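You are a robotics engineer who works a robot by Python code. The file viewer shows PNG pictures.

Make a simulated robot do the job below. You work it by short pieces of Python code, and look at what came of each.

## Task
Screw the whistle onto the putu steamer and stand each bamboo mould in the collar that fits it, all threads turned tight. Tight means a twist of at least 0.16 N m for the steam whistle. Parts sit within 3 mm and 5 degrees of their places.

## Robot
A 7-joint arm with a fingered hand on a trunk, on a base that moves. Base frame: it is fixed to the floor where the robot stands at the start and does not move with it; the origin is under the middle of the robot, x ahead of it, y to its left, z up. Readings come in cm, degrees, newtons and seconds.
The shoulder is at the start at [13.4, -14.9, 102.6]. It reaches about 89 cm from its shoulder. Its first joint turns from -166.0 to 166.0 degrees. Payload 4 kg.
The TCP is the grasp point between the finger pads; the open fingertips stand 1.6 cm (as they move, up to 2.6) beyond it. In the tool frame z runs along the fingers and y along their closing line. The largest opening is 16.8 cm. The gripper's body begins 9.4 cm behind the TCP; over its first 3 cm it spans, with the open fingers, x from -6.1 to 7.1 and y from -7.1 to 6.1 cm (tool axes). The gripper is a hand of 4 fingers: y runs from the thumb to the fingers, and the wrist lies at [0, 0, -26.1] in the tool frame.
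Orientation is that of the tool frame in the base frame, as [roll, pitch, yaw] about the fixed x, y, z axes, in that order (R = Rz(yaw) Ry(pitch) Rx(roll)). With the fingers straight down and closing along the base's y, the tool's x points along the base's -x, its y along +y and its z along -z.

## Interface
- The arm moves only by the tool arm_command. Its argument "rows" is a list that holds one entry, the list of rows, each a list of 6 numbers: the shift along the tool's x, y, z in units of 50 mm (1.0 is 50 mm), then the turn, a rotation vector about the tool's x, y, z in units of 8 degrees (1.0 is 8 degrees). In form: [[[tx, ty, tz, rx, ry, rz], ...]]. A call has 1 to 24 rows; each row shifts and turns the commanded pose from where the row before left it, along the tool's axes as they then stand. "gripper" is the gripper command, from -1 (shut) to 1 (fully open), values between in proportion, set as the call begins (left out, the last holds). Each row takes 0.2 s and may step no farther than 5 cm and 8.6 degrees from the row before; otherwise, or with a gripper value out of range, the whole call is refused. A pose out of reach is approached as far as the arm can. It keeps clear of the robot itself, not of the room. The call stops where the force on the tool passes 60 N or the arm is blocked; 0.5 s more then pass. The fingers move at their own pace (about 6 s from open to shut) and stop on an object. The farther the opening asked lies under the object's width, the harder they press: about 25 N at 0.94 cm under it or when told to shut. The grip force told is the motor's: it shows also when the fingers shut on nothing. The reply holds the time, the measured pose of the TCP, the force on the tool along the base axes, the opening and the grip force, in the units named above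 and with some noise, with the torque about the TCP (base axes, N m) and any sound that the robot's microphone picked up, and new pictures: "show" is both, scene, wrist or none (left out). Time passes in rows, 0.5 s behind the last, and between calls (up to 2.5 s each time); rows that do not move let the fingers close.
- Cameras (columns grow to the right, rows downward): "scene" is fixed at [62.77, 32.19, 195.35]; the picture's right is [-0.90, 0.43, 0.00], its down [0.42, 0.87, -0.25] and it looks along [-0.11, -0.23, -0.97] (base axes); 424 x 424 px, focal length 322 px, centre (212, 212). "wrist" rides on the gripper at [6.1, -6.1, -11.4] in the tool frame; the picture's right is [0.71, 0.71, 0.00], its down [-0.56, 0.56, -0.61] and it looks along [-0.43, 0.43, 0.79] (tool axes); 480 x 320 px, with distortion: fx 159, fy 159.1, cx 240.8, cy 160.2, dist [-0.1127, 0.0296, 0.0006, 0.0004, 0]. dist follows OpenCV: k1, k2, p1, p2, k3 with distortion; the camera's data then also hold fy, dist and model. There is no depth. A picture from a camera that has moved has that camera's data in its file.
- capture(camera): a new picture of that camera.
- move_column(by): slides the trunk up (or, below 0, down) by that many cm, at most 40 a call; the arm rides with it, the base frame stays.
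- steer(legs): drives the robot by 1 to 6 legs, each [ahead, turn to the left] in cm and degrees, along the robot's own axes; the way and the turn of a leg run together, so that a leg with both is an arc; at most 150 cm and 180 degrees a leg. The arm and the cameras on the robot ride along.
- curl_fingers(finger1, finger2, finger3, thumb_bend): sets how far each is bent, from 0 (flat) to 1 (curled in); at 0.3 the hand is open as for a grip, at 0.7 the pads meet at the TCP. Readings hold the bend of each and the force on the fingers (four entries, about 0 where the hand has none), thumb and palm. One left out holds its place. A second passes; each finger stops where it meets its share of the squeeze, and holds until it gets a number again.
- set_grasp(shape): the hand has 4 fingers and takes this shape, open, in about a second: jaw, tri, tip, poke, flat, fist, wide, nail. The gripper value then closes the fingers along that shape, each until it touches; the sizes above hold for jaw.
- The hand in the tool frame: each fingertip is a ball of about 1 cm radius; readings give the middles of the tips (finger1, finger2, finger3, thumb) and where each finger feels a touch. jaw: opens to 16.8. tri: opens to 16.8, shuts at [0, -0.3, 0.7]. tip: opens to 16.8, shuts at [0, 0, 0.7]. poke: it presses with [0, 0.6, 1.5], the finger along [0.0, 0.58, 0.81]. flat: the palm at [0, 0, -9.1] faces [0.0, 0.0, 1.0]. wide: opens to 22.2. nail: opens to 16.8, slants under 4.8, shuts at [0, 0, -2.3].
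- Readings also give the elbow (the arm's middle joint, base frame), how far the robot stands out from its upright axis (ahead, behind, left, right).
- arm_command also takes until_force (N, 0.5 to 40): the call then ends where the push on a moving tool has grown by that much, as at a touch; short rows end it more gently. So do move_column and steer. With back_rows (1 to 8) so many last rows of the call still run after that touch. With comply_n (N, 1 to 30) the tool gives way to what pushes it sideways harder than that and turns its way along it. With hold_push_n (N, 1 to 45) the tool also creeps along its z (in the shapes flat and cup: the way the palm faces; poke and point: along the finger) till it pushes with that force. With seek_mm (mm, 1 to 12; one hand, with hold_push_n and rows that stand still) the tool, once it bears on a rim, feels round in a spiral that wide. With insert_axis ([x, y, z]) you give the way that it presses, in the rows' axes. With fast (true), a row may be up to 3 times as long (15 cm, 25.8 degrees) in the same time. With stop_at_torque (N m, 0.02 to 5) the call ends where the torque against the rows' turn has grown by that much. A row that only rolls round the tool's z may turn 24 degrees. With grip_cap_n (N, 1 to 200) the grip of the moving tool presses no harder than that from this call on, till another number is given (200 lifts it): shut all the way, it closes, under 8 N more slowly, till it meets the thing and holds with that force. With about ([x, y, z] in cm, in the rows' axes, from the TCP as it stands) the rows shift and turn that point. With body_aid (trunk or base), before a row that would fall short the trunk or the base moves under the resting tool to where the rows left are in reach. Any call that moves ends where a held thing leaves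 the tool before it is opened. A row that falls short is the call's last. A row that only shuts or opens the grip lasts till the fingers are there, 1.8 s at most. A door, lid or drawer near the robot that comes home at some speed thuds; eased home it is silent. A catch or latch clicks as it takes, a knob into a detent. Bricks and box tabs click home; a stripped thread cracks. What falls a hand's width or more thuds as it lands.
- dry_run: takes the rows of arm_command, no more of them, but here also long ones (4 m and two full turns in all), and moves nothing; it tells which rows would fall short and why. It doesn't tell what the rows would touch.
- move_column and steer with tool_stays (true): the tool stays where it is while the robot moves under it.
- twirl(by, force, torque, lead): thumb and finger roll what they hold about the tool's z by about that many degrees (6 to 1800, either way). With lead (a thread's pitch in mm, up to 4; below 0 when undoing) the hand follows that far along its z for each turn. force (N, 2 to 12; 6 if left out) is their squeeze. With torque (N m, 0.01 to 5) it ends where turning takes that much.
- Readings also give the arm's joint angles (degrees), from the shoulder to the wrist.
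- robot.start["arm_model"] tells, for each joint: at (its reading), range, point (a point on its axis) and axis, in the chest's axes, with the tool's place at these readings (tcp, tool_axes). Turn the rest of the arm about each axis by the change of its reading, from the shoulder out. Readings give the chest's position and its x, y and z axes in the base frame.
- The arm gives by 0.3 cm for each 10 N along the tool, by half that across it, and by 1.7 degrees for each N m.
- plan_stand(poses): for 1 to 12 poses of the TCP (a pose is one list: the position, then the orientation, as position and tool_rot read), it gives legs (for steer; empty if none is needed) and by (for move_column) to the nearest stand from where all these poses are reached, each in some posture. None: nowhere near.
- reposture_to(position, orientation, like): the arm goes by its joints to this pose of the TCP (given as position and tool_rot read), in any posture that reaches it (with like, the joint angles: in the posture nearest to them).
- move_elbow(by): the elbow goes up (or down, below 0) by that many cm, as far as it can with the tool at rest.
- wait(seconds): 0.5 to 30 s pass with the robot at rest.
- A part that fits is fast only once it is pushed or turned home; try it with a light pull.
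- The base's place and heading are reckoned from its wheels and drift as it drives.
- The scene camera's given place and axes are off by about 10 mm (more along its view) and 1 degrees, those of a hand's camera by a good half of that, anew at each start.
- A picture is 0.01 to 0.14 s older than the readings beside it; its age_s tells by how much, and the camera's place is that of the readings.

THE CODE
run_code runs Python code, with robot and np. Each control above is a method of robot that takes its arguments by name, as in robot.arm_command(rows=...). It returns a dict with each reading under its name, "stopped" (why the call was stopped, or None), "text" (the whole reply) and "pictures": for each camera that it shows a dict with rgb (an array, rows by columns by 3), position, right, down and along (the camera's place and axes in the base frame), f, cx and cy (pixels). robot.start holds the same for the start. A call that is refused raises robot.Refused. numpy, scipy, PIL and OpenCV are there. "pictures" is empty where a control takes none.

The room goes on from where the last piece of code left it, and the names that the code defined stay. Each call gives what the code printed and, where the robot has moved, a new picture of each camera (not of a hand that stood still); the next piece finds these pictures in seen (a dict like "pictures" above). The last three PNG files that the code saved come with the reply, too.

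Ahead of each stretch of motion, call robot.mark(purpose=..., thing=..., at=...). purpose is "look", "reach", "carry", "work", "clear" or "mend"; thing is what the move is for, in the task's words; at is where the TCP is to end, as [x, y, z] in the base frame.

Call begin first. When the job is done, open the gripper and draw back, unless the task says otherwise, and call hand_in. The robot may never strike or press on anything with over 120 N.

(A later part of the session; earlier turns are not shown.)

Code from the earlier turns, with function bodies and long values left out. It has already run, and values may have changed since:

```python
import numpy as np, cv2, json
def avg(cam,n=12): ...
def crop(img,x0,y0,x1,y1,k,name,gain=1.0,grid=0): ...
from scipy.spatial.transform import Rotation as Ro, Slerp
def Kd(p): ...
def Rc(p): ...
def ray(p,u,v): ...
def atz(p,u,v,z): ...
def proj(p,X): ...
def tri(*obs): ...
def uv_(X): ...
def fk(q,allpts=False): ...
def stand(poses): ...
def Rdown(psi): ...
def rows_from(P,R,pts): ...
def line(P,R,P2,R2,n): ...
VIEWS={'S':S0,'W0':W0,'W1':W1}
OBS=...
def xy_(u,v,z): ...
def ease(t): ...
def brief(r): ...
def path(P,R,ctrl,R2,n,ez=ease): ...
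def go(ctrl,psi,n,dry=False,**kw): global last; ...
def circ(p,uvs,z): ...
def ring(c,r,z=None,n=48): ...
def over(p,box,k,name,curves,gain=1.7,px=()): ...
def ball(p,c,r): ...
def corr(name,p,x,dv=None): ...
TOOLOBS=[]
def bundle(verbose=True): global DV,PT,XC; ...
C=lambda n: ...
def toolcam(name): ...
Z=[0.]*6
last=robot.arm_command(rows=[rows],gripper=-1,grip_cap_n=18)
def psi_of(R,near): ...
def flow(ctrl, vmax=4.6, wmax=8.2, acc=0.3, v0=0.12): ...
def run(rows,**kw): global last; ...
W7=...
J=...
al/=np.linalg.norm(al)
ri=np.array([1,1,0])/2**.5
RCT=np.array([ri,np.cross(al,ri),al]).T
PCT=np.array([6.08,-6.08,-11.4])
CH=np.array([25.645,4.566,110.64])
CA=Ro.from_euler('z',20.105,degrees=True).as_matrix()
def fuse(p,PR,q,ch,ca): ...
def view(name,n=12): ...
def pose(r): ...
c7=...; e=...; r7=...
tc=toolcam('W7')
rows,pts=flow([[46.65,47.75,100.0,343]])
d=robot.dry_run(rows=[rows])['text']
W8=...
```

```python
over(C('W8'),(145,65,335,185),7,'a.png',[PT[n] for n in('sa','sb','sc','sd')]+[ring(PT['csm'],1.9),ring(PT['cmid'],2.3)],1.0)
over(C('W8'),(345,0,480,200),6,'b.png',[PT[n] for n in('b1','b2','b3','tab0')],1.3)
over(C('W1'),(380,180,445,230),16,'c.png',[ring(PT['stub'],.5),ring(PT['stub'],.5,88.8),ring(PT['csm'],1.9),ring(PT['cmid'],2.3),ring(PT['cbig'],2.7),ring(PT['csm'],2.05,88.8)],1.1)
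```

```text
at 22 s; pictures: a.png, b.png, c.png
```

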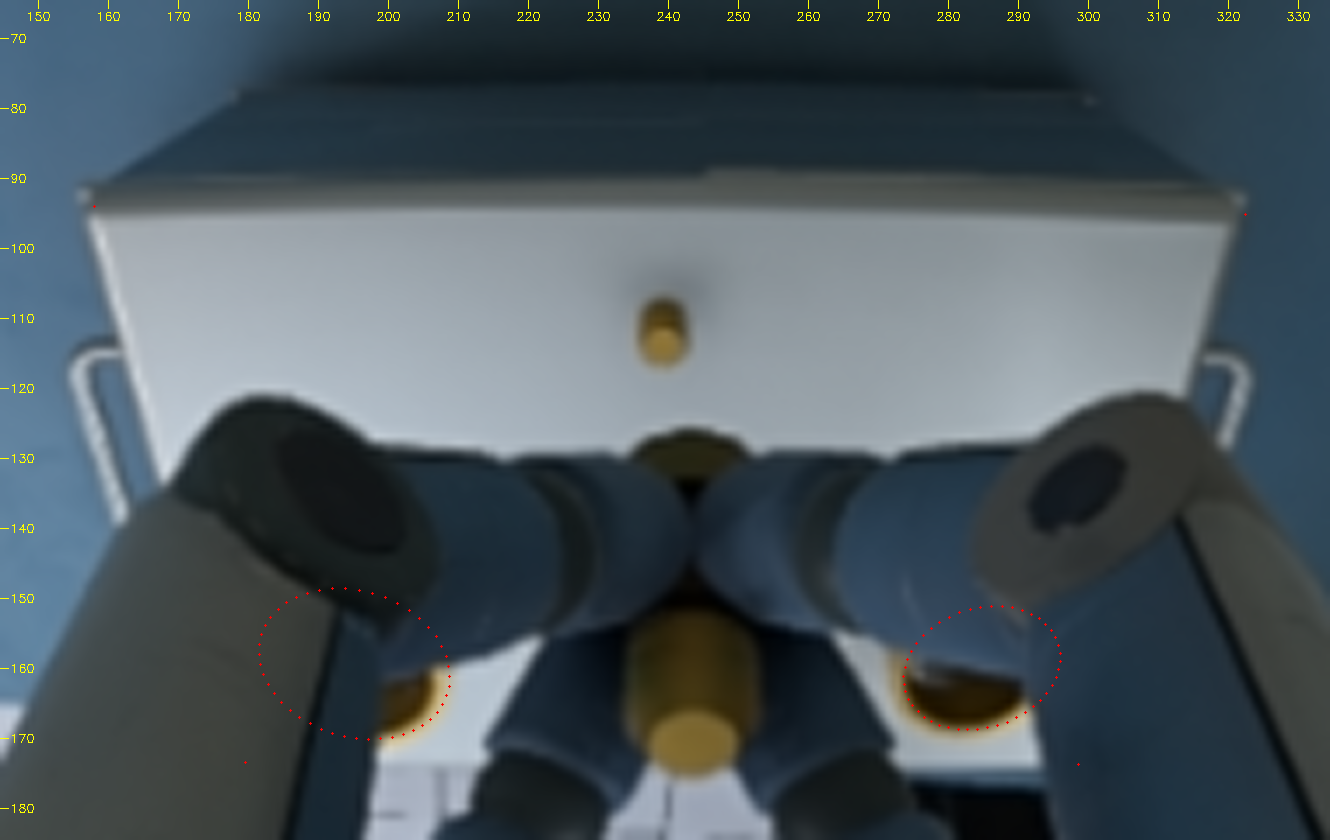

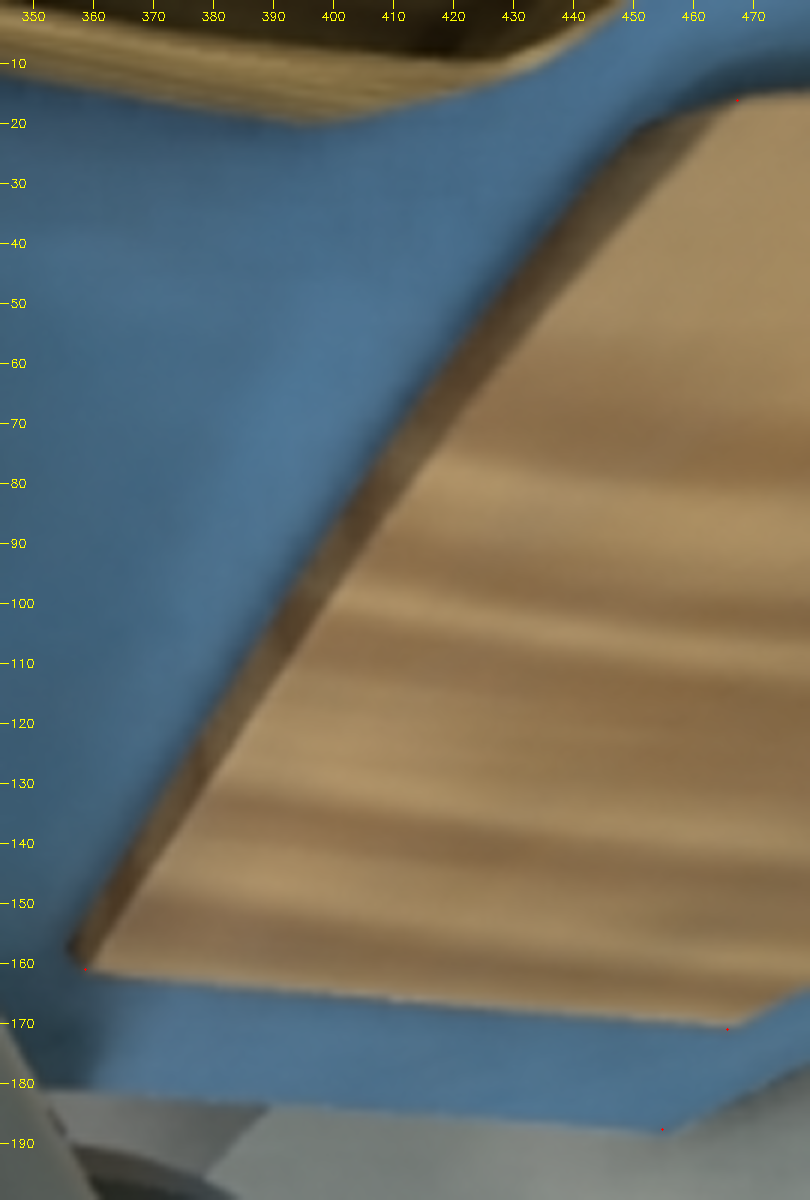

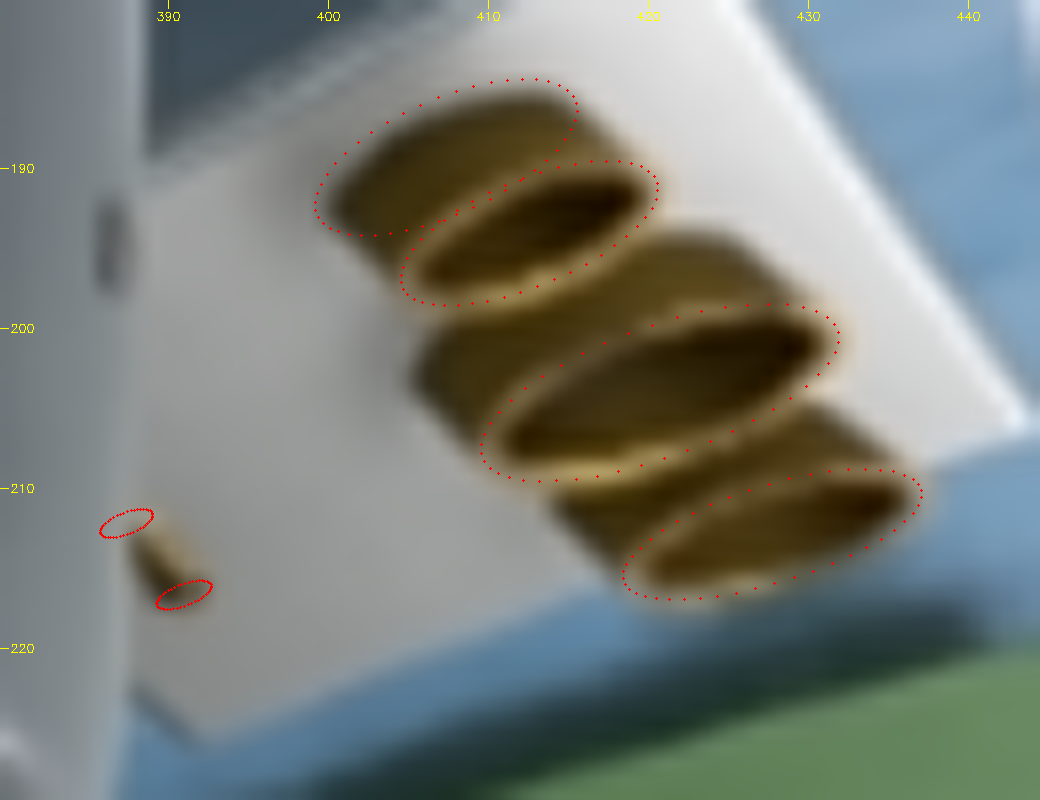

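```python
OBS['stub']['W8']=(239.3,113.9);OBS['stub']['W1']=(390.8,216.6);OBS['sc']['W8']=(157.3,95.0);OBS['sd']['W8']=(320.6,96.3);OBS['sd']['W7']=(256.7,121.0)
OBS['sd']['S']=(239.9,304.7)
OBS['b1']['W8']=(467,170.7);OBS['b2']['W8']=(359,161.3);OBS['b3']['W8']=(467,16.3);OBS['tab0']['W8']=(455.5,188.5)
OBS['csm']['W8']=tuple(proj(C('W8'),PT['csm'])[0]+[-.7,.4]);OBS['cmid']['W8']=tuple(proj(C('W8'),PT['cmid'])[0]+[-1.0,.3])
bundle()
print(W8['tool'][0],PT['stub'])
```

```text
[ 1.14 -0.28 -1.57  0.49  0.03 -0.51 -0.3   0.19 -0.    0.05  0.21 -0.05  0.09 -0.43  0.56]
[0.6  0.48 0.25 0.25 0.28 0.14 0.05 0.06 0.1  0.11 0.12 0.12 0.19 0.26 0.2 ]
{'W0': array([ 0.  , -0.01,  0.03,  0.08,  0.05,  0.09]), 'W1': array([ 0.  , -0.02,  0.03, -0.  , -0.04,  0.03]), 'W2': array([-0.03, -0.02, -0.04, -0.03, -0.02,  0.  ]), 'W3': array([ 0.  ,  0.02, -0.01,  0.05,  0.03,  0.05]), 'W4': array([-0.  ,  0.01,  0.03,  0.05,  0.03, -0.07]), 'W7': array([ 0.  ,  0.01, -0.02,  0.08, -0.05,  0.01]), 'W8': array([ 0.03, -0.01, -0.02,  0.04, -0.01, -0.09])}
tool W2 [-0.87  0.79]
tool W2 [-0.92 -0.61]
tool W2 [ 0.77 -0.93]
tool W2 [1.31 0.93]
tool W4 [-0.81  1.02]
tool W4 [-0.35 -0.34]
tool W4 [ 0.2  -0.36]
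tool W4 [1.33 1.42]
tool W7 [-0.53  0.59]
bigtop [91.07  3.97 86.23] [ 86.44 -28.93] {'W0': (-0.1, 0.0), 'W1': (-0.0, 0.2), 'W2': (-0.1, -0.1), 'S': (-0.0, 0.1)}
midtop [88.27 13.44 86.23] [ 87.23 -19.09] {'W0': (-0.4, 0.2), 'W1': (-0.2, 0.2), 'W2': (-0.1, 0.0), 'W3': (0.1, -0.1), 'S': (0.1, 0.1)}
whtop [98.39  8.02 84.68] [ 94.73 -27.77] {'W0': (-0.1, -0.5), 'W1': (-0.2, -0.5), 'W2': (0.2, 0.2), 'W3': (-0.2, 0.2), 'W4': (0.3, 0.0), 'S': (0.1, -0.1)}
t3 [80.38 17.82 79.18] [ 81.43 -12.17] {'W0': (-0.1, 0.2), 'W1': (0.1, 0.5), 'W2': (-0.4, -0.2), 'W4': (0.1, 0.2), 'S': (0.1, -0.0)}
t0 [90.85 -9.06 79.2 ] [ 81.57 -41.02] {'W1': (-0.7, -0.3), 'W2': (0.3, -0.3), 'S': (-0.1, 0.4)}
t2 [96.11 24.1  79.19] [ 98.36 -11.94] {'W1': (0.3, 0.2), 'W4': (-0.1, -0.1), 'S': (-0.1, -0.0)}
b3 [73.21 22.13 79.77] [76.28 -5.57] {'W0': (0.3, -0.4), 'W1': (0.1, -0.0), 'W4': (-0.0, 0.2), 'W8': (0.0, 0.0), 'S': (-0.2, -0.1)}
b0 [ 86.71 -11.13  79.77] [ 76.96 -41.46] {'W1': (0.3, -0.1), 'S': (-0.4, 0.0)}
b1 [ 59.88 -22.17  79.75] [ 47.96 -42.15] {'W0': (0.0, 0.6), 'W8': (-0.2, 0.3), 'S': (-0.3, -0.3)}
b2 [46.62 11.27 79.78] [47.56 -6.18] {'W0': (0.6, -0.1), 'W7': (-0.2, -0.2), 'W8': (-0.2, -0.0), 'S': (-0.7, -0.2)}
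tab0 [ 54.98 -35.2   77.6 ] [ 38.71 -52.56] {'W0': (-0.3, -0.0), 'W8': (0.2, -0.2), 'S': (0.8, 0.1)}
sa [40.48 31.51 88.68] [49.08 14.91] {'W1': (0.1, -0.2), 'S': (-0.1, 0.2)}
sb [29.59 52.45 88.67] [46.42 38.36] {'W0': (0.2, 0.2), 'W1': (0.3, -0.2), 'S': (-0.3, 0.3)}
sc [43.25 59.3  88.68] [61.63 39.86] {'W1': (0.2, -0.2), 'W8': (0.0, -0.1), 'S': (-0.0, 0.1)}
csm [42.79 37.25 90.41] [53.3  19.44] {'W1': (-0.1, 0.2), 'W8': (-0.0, -0.0), 'S': (0.1, -0.2)}
cbig [39.3  44.03 90.41] [52.46 27.02] {'W1': (-0.4, 0.2), 'W7': (0.0, 0.1), 'S': (0.2, -0.2)}
cmid [35.82 50.83 90.41] [51.66 34.61] {'W1': (-0.2, 0.1), 'W8': (0.1, 0.1), 'S': (0.2, -0.0)}
stub [46.55 47.79 90.31] [60.59 27.93] {'W1': (0.2, -0.0), 'W8': (0.1, -0.1), 'S': (0.1, 0.0)}
smtop [97.49 -0.81 86.25] [ 90.73 -35.7 ] {'W3': (0.3, 0.5), 'W4': (-0.1, -0.6), 'S': (0.4, 0.4)}
tab1 [113.51 -11.92  77.85] [101.7 -51.8] {'W3': (0.1, -0.2), 'W4': (-0.1, 0.3), 'S': (0.1, -0.6)}
big2 [95.21  3.29 86.24] [ 90.07 -31.05] {'W3': (-0.1, -0.4), 'W4': (-0.2, 0.4)}
t1 [106.63  -2.86  79.19] [ 98.53 -40.89] {'W4': (0.1, -0.1), 'S': (-0.3, 0.1)}
hbig [39.09 44.12 88.68] [52.31 27.18] {'W7': (0.1, -0.1), 'S': (0.1, 0.0)}
hsm [42.57 37.29 88.69] [53.11 19.55] {'W7': (-0.1, -0.2), 'S': (0.1, -0.2)}
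sd [53.94 38.45 88.67] [64.14 16.56] {'W7': (0.0, 0.2), 'W8': (0.1, -0.1), 'S': (0.1, -0.0)}
[46.65 47.48 99.96] [46.55 47.79 90.31]
at 22 s; pictures: none, as the robot has not moved
```

```python
ST=np.array([46.54,47.80])
rows,pts=flow([[*ST,98,342.8],[*ST,94.9,342.8]],vmax=2.0)
run(rows);W9=view('W9',2);print(pose(last)[0],pose(last)[1][:,2])
```

```text
time: 23.9
position: [46.49, 47.9, 95.09]
tool_rot: [179.9, 0.0, -17.0]
ft_force: [0.1, -0.4, -0.8]
moment: [0.01, 0.0, 0.01]
opening: 1.18
gripper_force: 18.3
shape: jaw
bend: [0.68, 0.68, 0.68, 0.67]
finger forces: [16.6, 17.6, 16.7, 0.1, 16.4, 0.0]
fingertips: [[1.43, 0.04, 0.59], [-0.02, 1.38, 0.59], [-1.38, -0.02, 0.58], [0.0, -1.38, 0.62]]
touch: [[0.78, 0.01, 0.61], [-0.03, 0.79, 0.69], [-0.85, -0.01, 0.53], [0.04, -0.7, 0.61]]
joint angles: [12.9, -84.7, 22.1, 100.5, 0.0, 57.5, -161.1]
elbow: [47.4, 21.74, 133.61]
joints allow a turn about the tool's z of: [330.0, -10.0]
trunk travel left (down, up): [-59.0, 0.0]
robot x, y, heading: [25.42, 4.41, 19.9]
stands out: [45.9, 25.5, 39.5, 26.7]
chest position: [25.65, 4.57, 110.62]
chest axes: [[0.9391, 0.3438, 0.0], [-0.3438, 0.9391, 0.0], [0.0, 0.0, 1.0]]
[46.48 47.89 95.03] [-0. -0. -1.]
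at 24 s; pictures: scene, wrist
```

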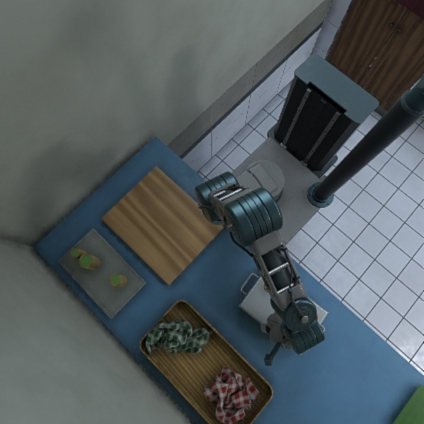

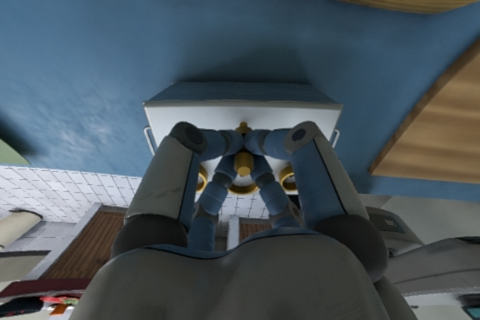

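```python
del last['fused'];W9=view('W9',12)
over(C('W9'),(220,105,268,145),20,'a.png',[ring(PT['stub'],.45,88.9)],1.3)
over(C('W9'),(130,75,355,205),6,'b.png',[PT[n] for n in('sa','sb','sc','sd')]+[ring(PT['csm'],1.9),ring(PT['cmid'],2.3),ring(PT['cbig'],2.7)],1.2)
print(proj(toolcam('W9'),[[0,0,3.6],[0,0,6.1]]))
```

```text
[[242.53 135.38]
 [242.25 125.23]]
at 24 s; pictures: a.png, b.png
```

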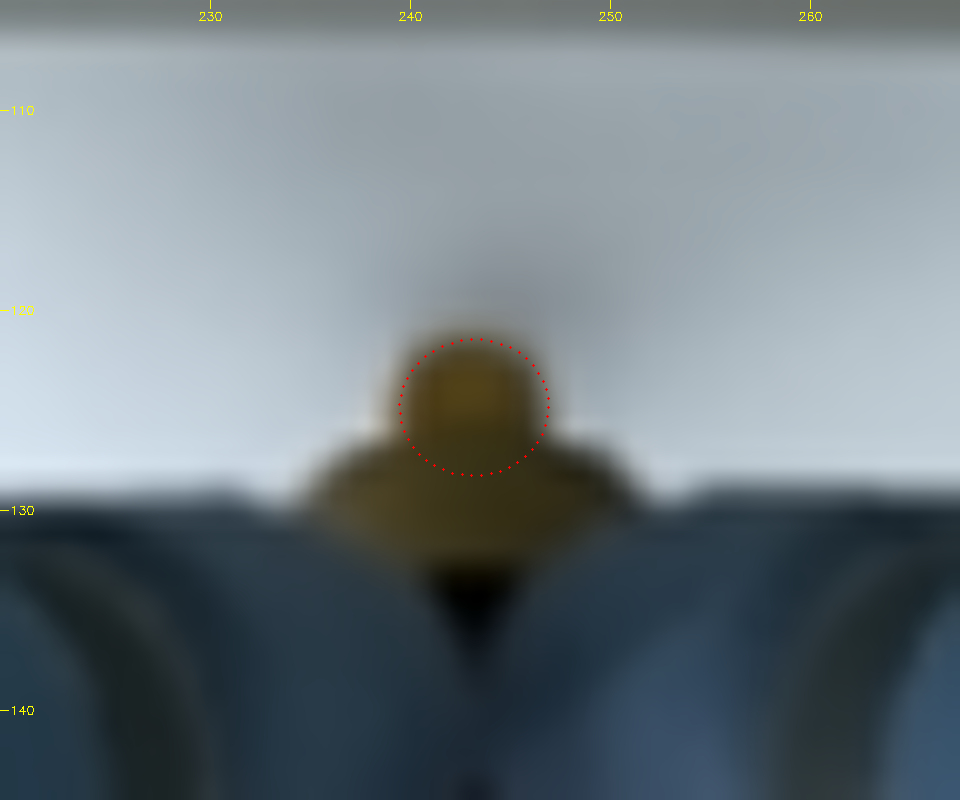

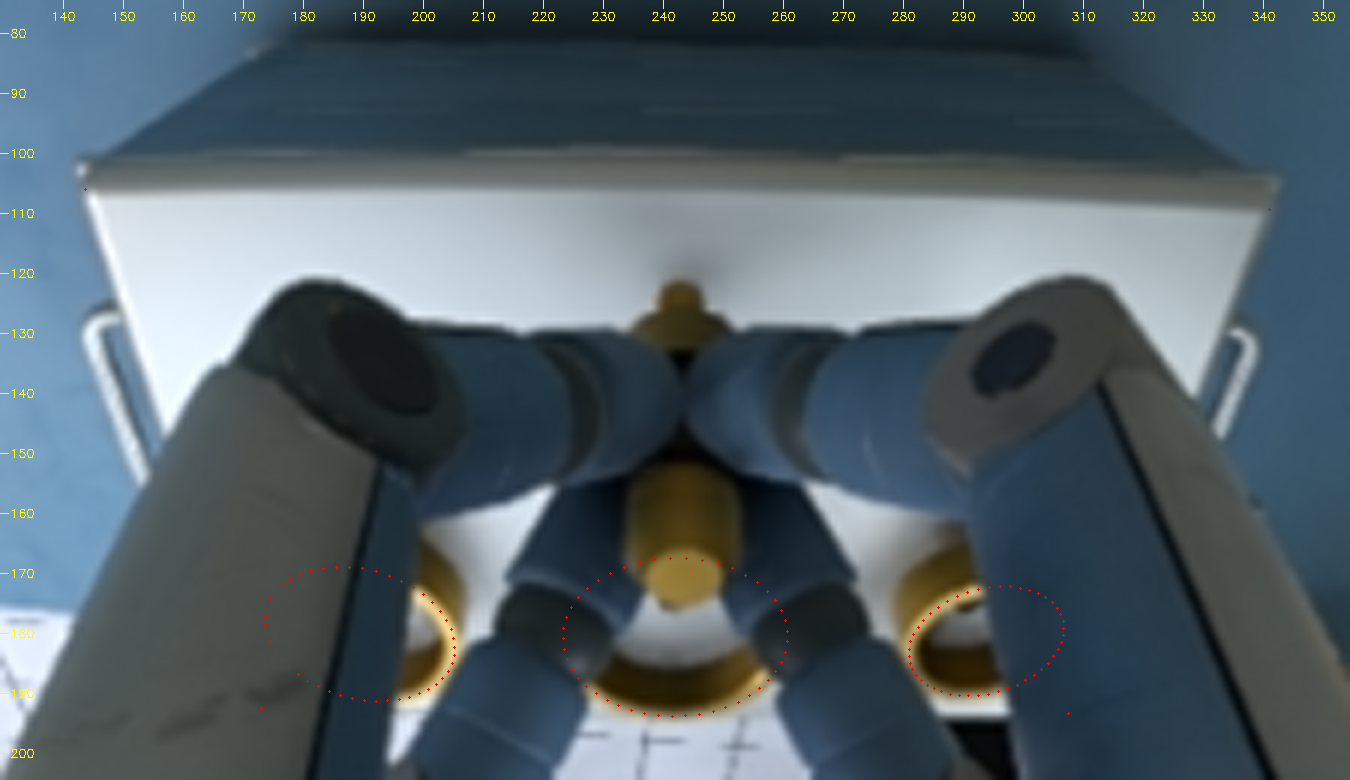

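```python
robot.mark(purpose="carry",thing="steam whistle",at=[46.5,47.85,93.5])
run([[0,0,.03,0,0,0]]*18,until_force=3)
W10=view('W10',8);print(pose(last)[0]);over(C('W10'),(205,105,285,185),12,'a.png',[],1.5)
```

```text
time: 25.5
position: [46.57, 47.9, 94.39]
tool_rot: [179.9, 0.0, -17.0]
ft_force: [0.3, 0.8, 0.5]
moment: [0.02, -0.02, -0.03]
opening: 1.18
gripper_force: 18.1
shape: jaw
bend: [0.68, 0.68, 0.68, 0.67]
finger forces: [16.7, 17.8, 17.0, 0.0, 16.4, 0.1]
fingertips: [[1.43, 0.04, 0.59], [-0.02, 1.38, 0.59], [-1.38, -0.02, 0.58], [0.0, -1.38, 0.62]]
touch: [[0.8, 0.08, 0.56], [0.0, 0.75, 0.68], [-0.82, -0.06, 0.61], [-0.06, -0.68, 0.49]]
joint angles: [12.9, -84.7, 22.8, 100.8, 0.0, 56.5, -161.1]
elbow: [47.52, 22.19, 133.51]
joints allow a turn about the tool's z of: [330.0, -10.0]
trunk travel left (down, up): [-59.0, 0.0]
robot x, y, heading: [25.42, 4.41, 19.9]
stands out: [45.9, 25.5, 39.6, 26.7]
chest position: [25.64, 4.58, 110.62]
chest axes: [[0.9391, 0.3438, 0.0], [-0.3438, 0.9391, -0.0001], [0.0, 0.0001, 1.0]]
stopped in row 6: the force on the tool changed by as much as was asked; the commanded pose now lies on the row's line, as far along as the tool got
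[46.51 47.95 94.4 ]
at 26 s; pictures: scene, wrist, a.png
```

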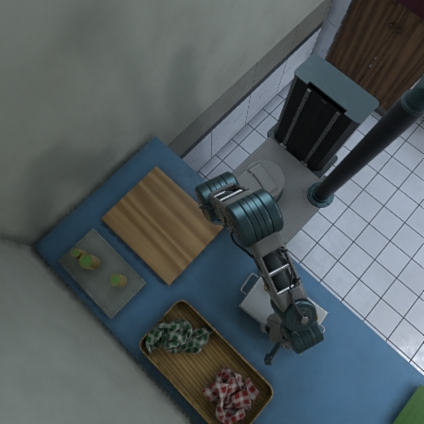

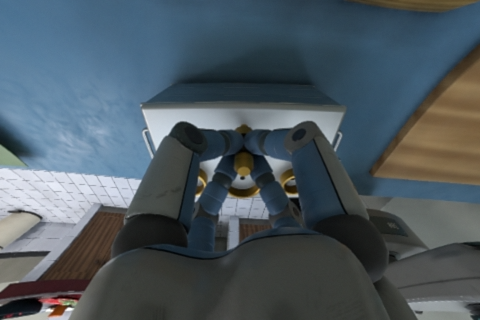

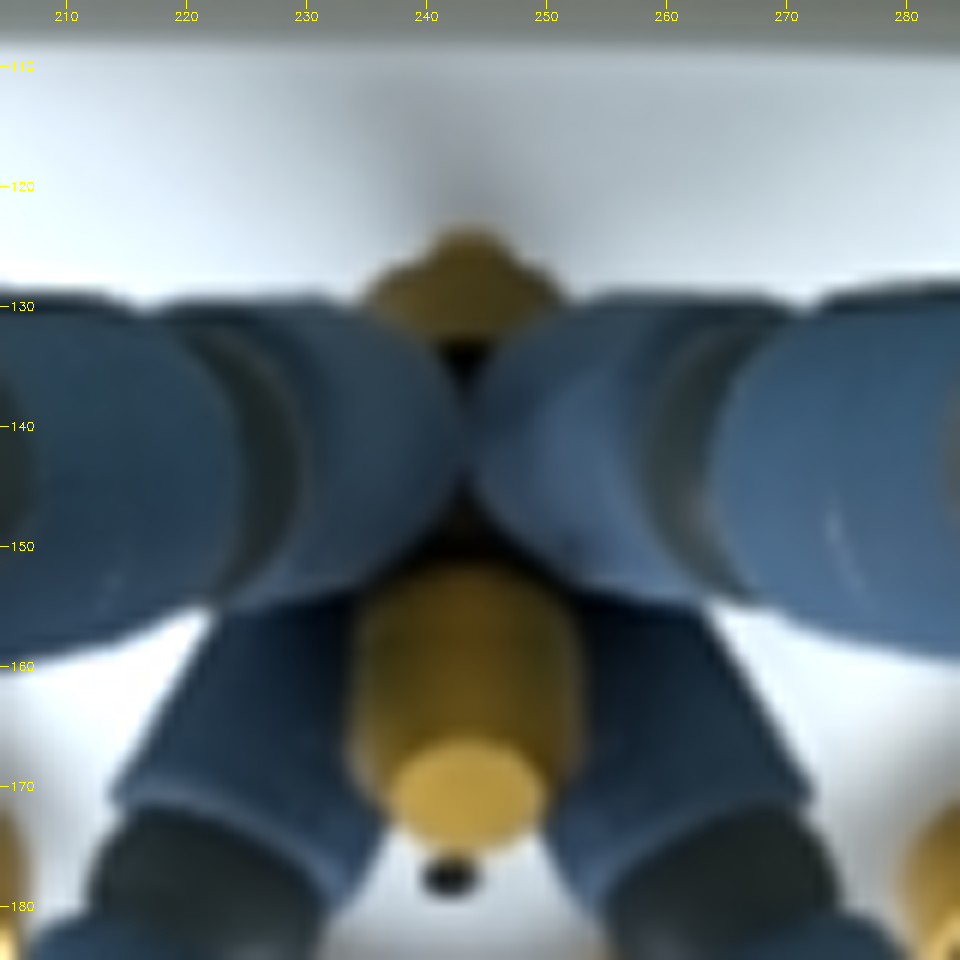

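```python
robot.mark(purpose="work",thing="steam whistle",at=[46.54,47.8,93.9])
run([Z]*4,hold_push_n=6,seek_mm=3)
W11=view('W11',8);print(pose(last)[0]);over(C('W11'),(205,105,285,185),12,'a.png',[],1.5)
```

```text
time: 30.1
position: [46.71, 47.88, 93.44]
tool_rot: [-179.6, 0.5, -16.9]
ft_force: [-0.1, 0.1, 1.5]
mean force: [-0.31, -0.17, 2.39]
moment: [0.01, 0.01, 0.0]
opening: 1.2
gripper_force: 17.8
shape: jaw
bend: [0.68, 0.68, 0.68, 0.67]
finger forces: [16.3, 18.3, 17.8, 0.0, 16.9, 0.0]
fingertips: [[1.42, 0.01, 0.55], [-0.02, 1.38, 0.59], [-1.38, -0.02, 0.58], [0.0, -1.38, 0.62]]
touch: [[0.78, -0.07, 0.56], [0.0, 0.75, 0.6], [-0.88, -0.04, 0.54], [0.02, -0.69, 0.58]]
joint angles: [13.4, -84.7, 23.4, 102.1, -0.6, 54.0, -161.2]
elbow: [47.79, 22.34, 133.07]
joints allow a turn about the tool's z of: [330.0, -10.0]
the tool went since the first touch: [0.18, -0.07, -0.95]
trunk travel left (down, up): [-59.0, 0.0]
robot x, y, heading: [25.42, 4.41, 19.9]
stands out: [46.1, 25.5, 39.3, 26.7]
chest position: [25.64, 4.57, 110.62]
chest axes: [[0.9391, 0.3437, 0.0001], [-0.3437, 0.9391, 0.0], [-0.0001, 0.0, 1.0]]
stopped in row 4: it sank and bears again, or is held from two sides; the commanded pose is now the measured one
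[46.67 47.9  93.42]
at 30 s; pictures: scene, wrist, a.png
```

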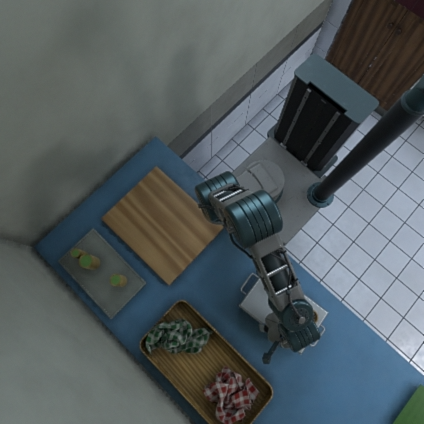

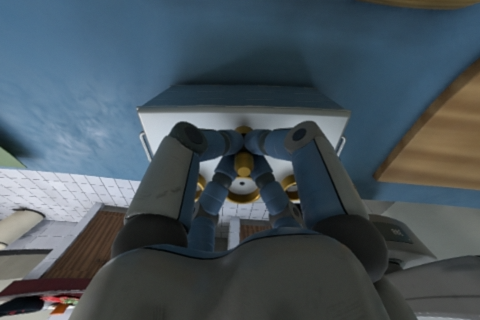

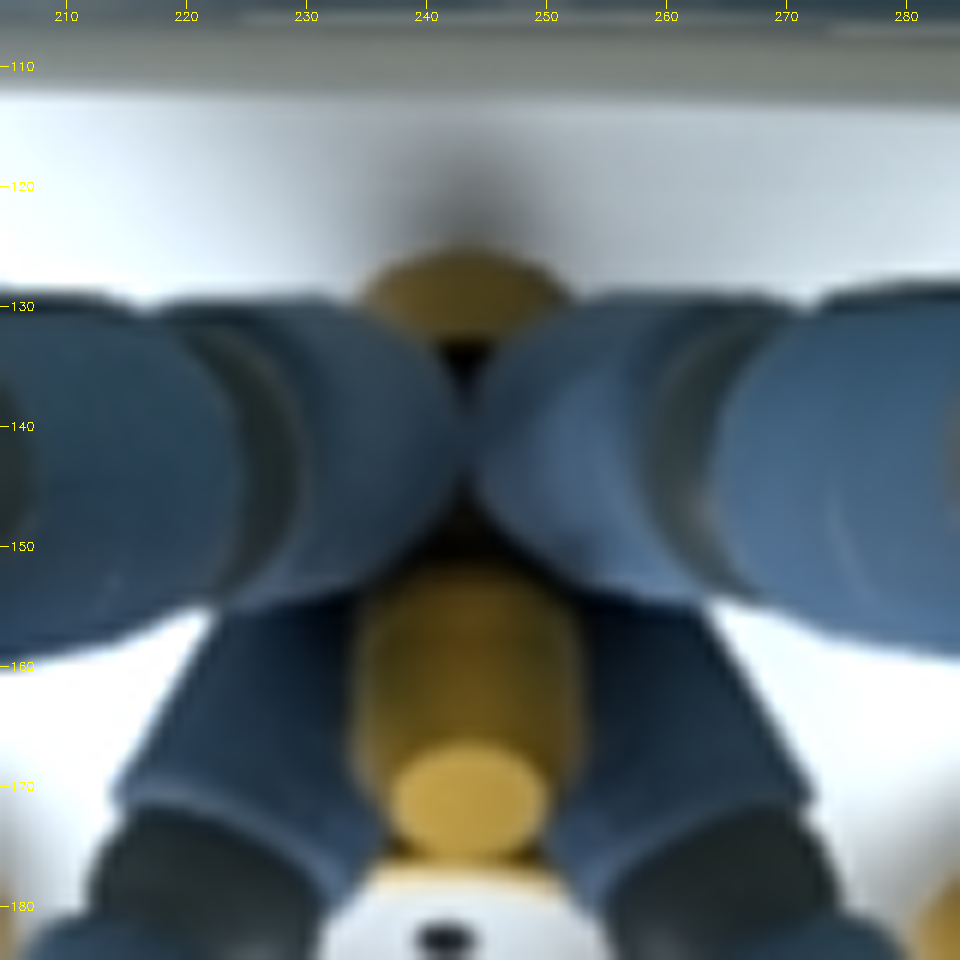

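```python
P,R=pose(last);foot=P+R[:,2]*3.5;print(foot,R[:,2])
r0=rows_from(P,R,[(foot+[0,0,3.5],Rdown(psi_of(R,343)-7))])
def roll(*a): return [[0,0,0,0,0,x/8.] for x in a]
robot.mark(purpose="work",thing="steam whistle",at=[46.65,47.9,93.2])
run(r0+roll(15,*[23.5]*12,16,7),hold_push_n=4,stop_at_torque=0.12)
W12=view('W12',8);print(pose(last)[0]);over(C('W12'),(205,105,285,185),12,'a.png',[],1.5)
```

```text
[46.65 47.93 89.92] [-0.01  0.01 -1.  ]
time: 33.8
position: [46.61, 47.98, 93.2]
tool_rot: [179.7, 0.2, 16.0]
ft_force: [-0.3, -2.1, 3.3]
moment: [0.02, 0.05, 0.01]
opening: 1.19
gripper_force: 18.2
shape: jaw
bend: [0.68, 0.68, 0.68, 0.67]
finger forces: [15.3, 18.4, 18.0, 0.0, 16.8, 0.0]
fingertips: [[1.39, 0.02, 0.66], [-0.02, 1.38, 0.59], [-1.38, -0.02, 0.58], [0.0, -1.38, 0.62]]
touch: [[0.84, 0.04, 0.58], [0.03, 0.86, 0.52], [-0.71, 0.01, 0.58], [-0.03, -0.64, 0.59]]
joint angles: [-3.8, -65.9, 15.4, 114.4, -0.1, 50.5, 163.9]
elbow: [46.4, 23.42, 134.81]
joints allow a turn about the tool's z of: [10.0, -330.0]
trunk travel left (down, up): [-59.0, 0.0]
robot x, y, heading: [25.42, 4.41, 19.9]
stands out: [43.4, 25.5, 41.5, 26.7]
chest position: [25.62, 4.55, 110.63]
chest axes: [[0.9391, 0.3437, 0.0003], [-0.3437, 0.9391, 0.0001], [-0.0002, -0.0002, 1.0]]
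[46.61 47.93 93.26]
at 34 s; pictures: scene, wrist, a.png
```

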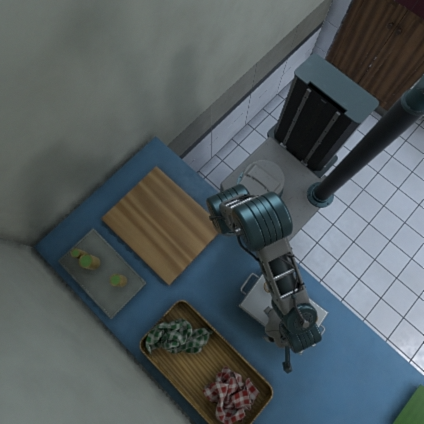

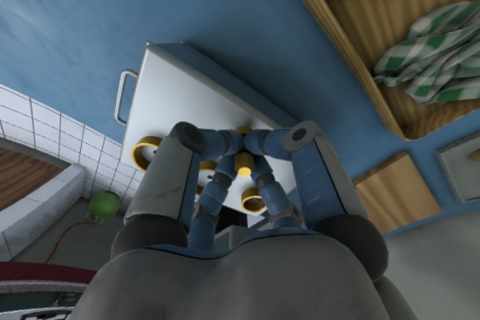

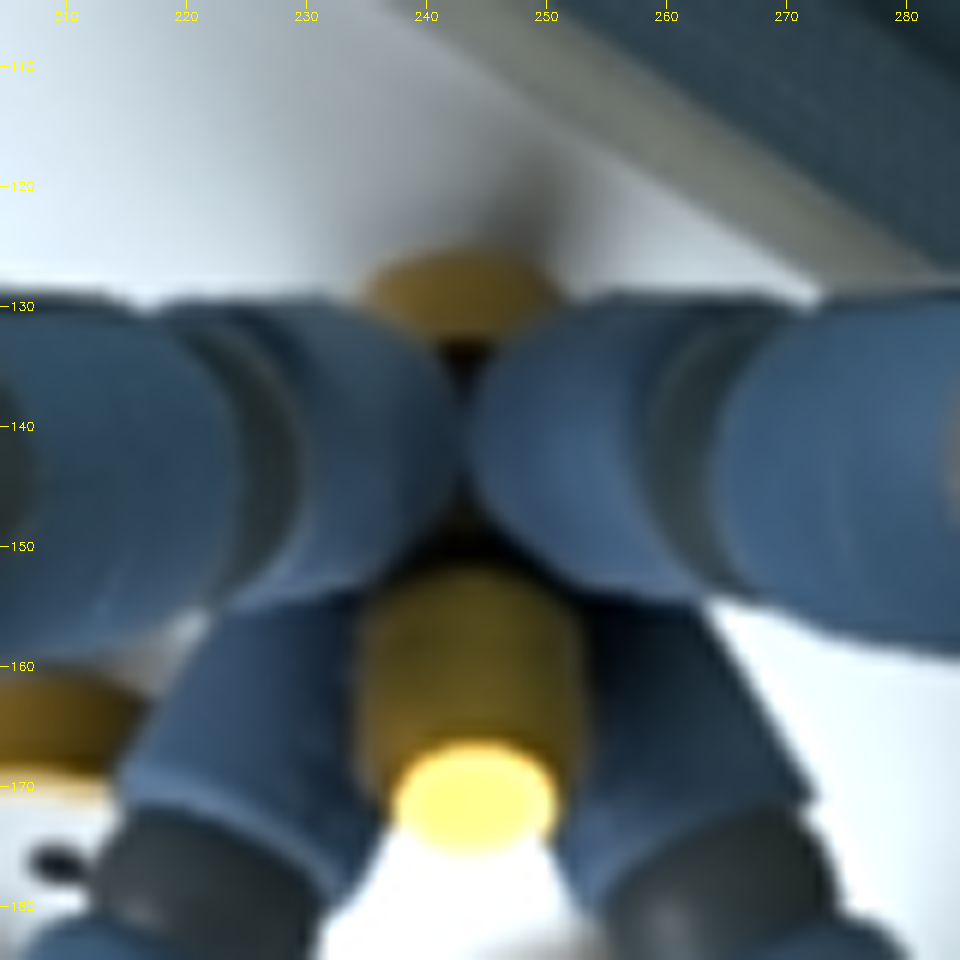

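```python
def runb(rows,**kw):
    global last
    last=robot.arm_command(rows=[rows],**kw);brief(last)
    for k in last:
        if 'sound' in k or 'mean' in k or 'heard' in k: print(k,last[k])
    return last
NV=[13]
def look(n=8):
    nm='W%d'%NV[0];NV[0]+=1;view(nm,n);print(nm,pose(last)[0],pose(last)[1][:,2]);return nm
def rewind(shift=(0,0,0)):
    runb([Z],gripper=-0.68)
    assert last['opening']>2.2 and max(last['finger forces'])<1
    P,R=pose(last)
    runb(rows_from(P,R,[(P+shift,R@Ro.from_euler('z',-7,degrees=True).as_matrix())])+roll(-15,*[-23.5]*12,-16,-7))
    assert not last['stopped']
rewind((0,-.04,0));nm=look()
over(C(nm),(195,100,295,190),10,'a.png',[ring([*pose(last)[0][:2],95.3],.55),ring([*pose(last)[0][:2],89.35],1.08)],1.3)
```

```text
{'stopped': None, 'time': 35.2, 'position': [46.6, 47.99, 93.18], 'tool_rot': [179.7, 0.2, 16.0], 'ft_force': [0.8, -0.7, 0.1], 'moment': [0.0, 0.03, 0.0], 'opening': 2.81, 'gripper_force': 0.1, 'finger forces': [0.1, 0.0, 0.0, 0.0, 0.1, 0.0], 'joint angles': [-3.8, -65.9, 15.3, 114.5, 0.0, 50.5, 164.0]}
mean force [0.11, -0.57, 0.6]
{'stopped': None, 'time': 38.9, 'position': [46.56, 48.01, 93.29], 'tool_rot': [179.8, 0.1, -17.0], 'ft_force': [0.7, 0.2, -0.2], 'moment': [-0.01, -0.01, 0.02], 'opening': 2.7, 'gripper_force': 0.1, 'finger forces': [0.0, 0.0, 0.0, 0.0, 0.0, 0.0], 'joint angles': [7.3, -78.4, 20.9, 106.1, -0.3, 53.2, -161.6]}
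W13 [46.63 48.   93.31] [-0. -0. -1.]
at 39 s; pictures: scene, wrist, a.png
```

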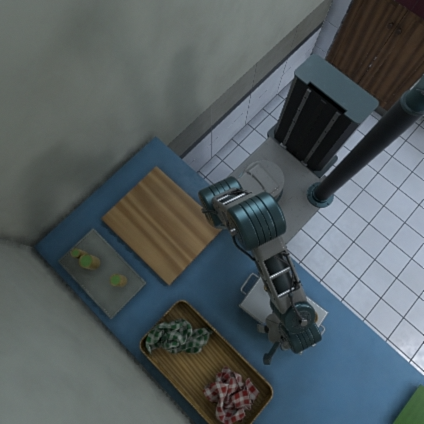

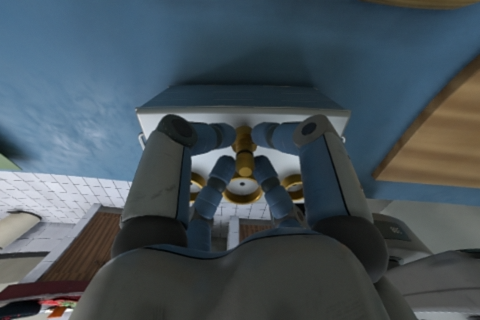

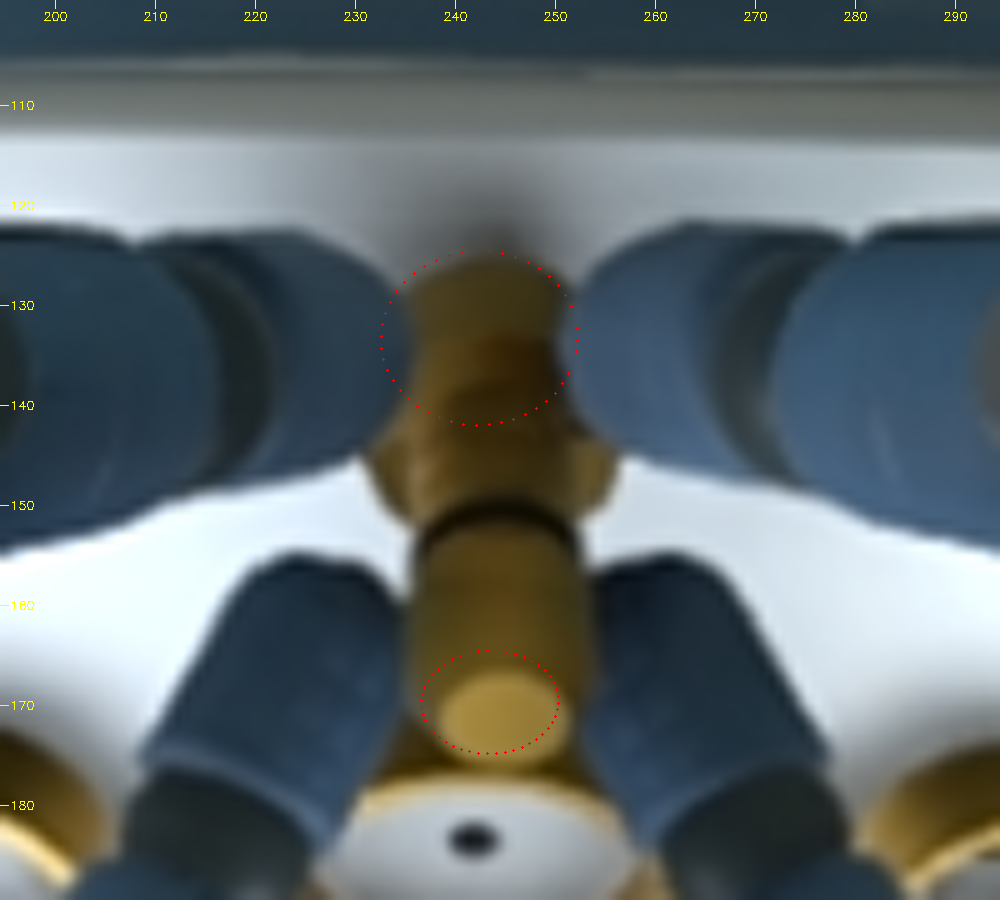

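```python
def regrip(shift=(0,0,0)):
    P,R=pose(last)
    runb(rows_from(P,R,[(P+shift,R)])+[Z]*4,gripper=-1)
def stroke(tq=0.12):
    runb(roll(7,15,*[23.5]*12,16,7),hold_push_n=4,stop_at_torque=tq)
regrip((.03,-.08,-.03));stroke();nm=look()
over(C(nm),(195,100,295,190),10,'a.png',[],1.3)
```

```text
{'stopped': None, 'time': 40.8, 'position': [46.58, 47.9, 93.2], 'tool_rot': [179.8, 0.1, -17.1], 'ft_force': [1.1, -0.3, -0.1], 'moment': [0.0, -0.01, 0.0], 'opening': 0.93, 'gripper_force': 12.4, 'finger forces': [12.4, 13.6, 11.1, 0.1, 12.9, 0.0], 'joint angles': [7.3, -78.4, 20.9, 106.2, -0.2, 53.1, -161.4]}
mean force [0.45, -0.32, 0.44]
{'stopped': None, 'time': 44.6, 'position': [46.63, 47.93, 93.02], 'tool_rot': [-180.0, 0.2, 15.7], 'ft_force': [0.6, 0.6, 2.7], 'moment': [-0.03, -0.07, 0.0], 'opening': 1.07, 'gripper_force': 18.0, 'finger forces': [17.7, 19.3, 16.0, 0.1, 17.9, 0.1], 'joint angles': [-15.6, -50.9, 9.9, 122.4, -0.2, 47.7, 161.0]}
W14 [46.61 47.9  93.04] [-0. -0. -1.]
at 45 s; pictures: scene, wrist, a.png
```

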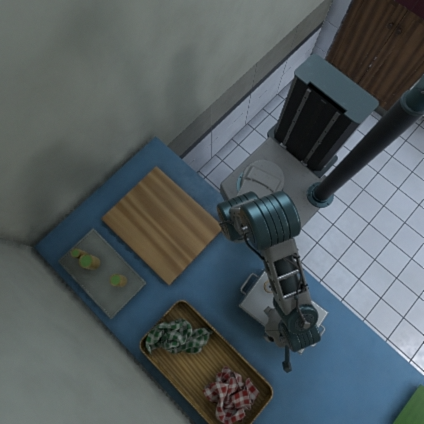

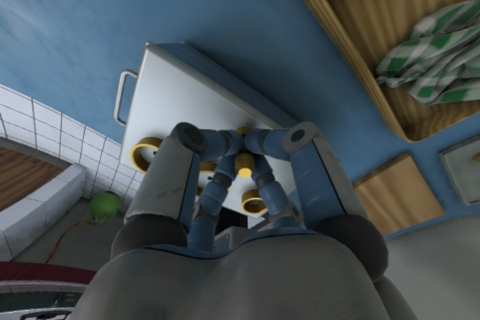

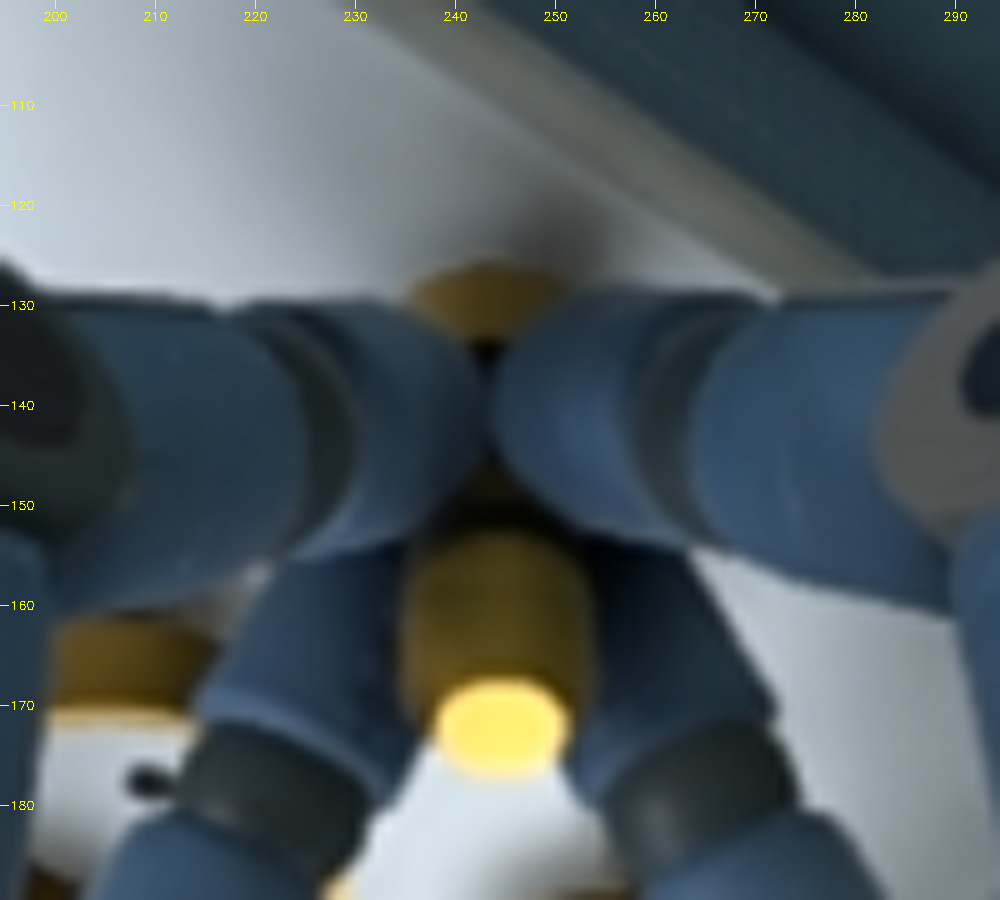

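```python
rewind();nm=look();over(C(nm),(195,100,295,190),10,'a.png',[ring([46.63,47.9,95.3],.53)],1.3)
regrip();stroke();nm=look()
over(C(nm),(195,100,295,190),10,'b.png',[ring([46.63,47.9,95.3],.53)],1.3)
```

```text
{'stopped': None, 'time': 45.8, 'position': [46.62, 47.85, 92.83], 'tool_rot': [-180.0, 0.2, 15.8], 'ft_force': [0.0, 0.8, -0.1], 'moment': [0.02, 0.01, 0.02], 'opening': 2.82, 'gripper_force': 0.0, 'finger forces': [0.1, 0.1, 0.0, 0.1, 0.0, 0.1], 'joint angles': [-15.5, -50.9, 10.1, 122.6, -0.3, 47.4, 160.8]}
mean force [-0.05, -0.09, 1.65]
{'stopped': None, 'time': 49.5, 'position': [46.71, 47.9, 92.92], 'tool_rot': [179.9, 0.2, -16.9], 'ft_force': [-0.2, -0.5, -0.5], 'moment': [-0.02, 0.0, -0.03], 'opening': 2.8, 'gripper_force': 0.1, 'finger forces': [0.1, 0.1, 0.0, 0.1, 0.0, 0.0], 'joint angles': [2.1, -72.6, 18.3, 110.8, -0.2, 51.0, -162.3]}
W15 [46.68 47.93 92.93] [-0. -0. -1.]
{'stopped': None, 'time': 51.4, 'position': [46.68, 47.91, 92.89], 'tool_rot': [179.9, 0.3, -17.0], 'ft_force': [-0.9, 1.5, -0.7], 'moment': [-0.03, 0.1, 0.0], 'opening': 1.03, 'gripper_force': 12.5, 'finger forces': [11.8, 15.8, 17.0, 0.0, 11.7, 0.1], 'joint angles': [2.1, -72.6, 18.3, 110.8, -0.4, 51.0, -162.2]}
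mean force [-0.59, 0.1, 0.27]
{'stopped': None, 'time': 55.0, 'position': [46.63, 47.9, 92.86], 'tool_rot': [179.9, 0.4, 15.9], 'ft_force': [-1.6, 0.2, 2.6], 'moment': [-0.07, 0.04, 0.02], 'opening': 1.07, 'gripper_force': 18.2, 'finger forces': [17.4, 20.1, 21.8, 0.0, 16.1, 0.1], 'joint angles': [-27.3, -34.4, 6.1, 128.0, -0.3, 46.1, 156.2]}
W16 [46.62 47.94 92.86] [-0.01 -0.   -1.  ]
at 55 s; pictures: scene, wrist, a.png, b.png
```

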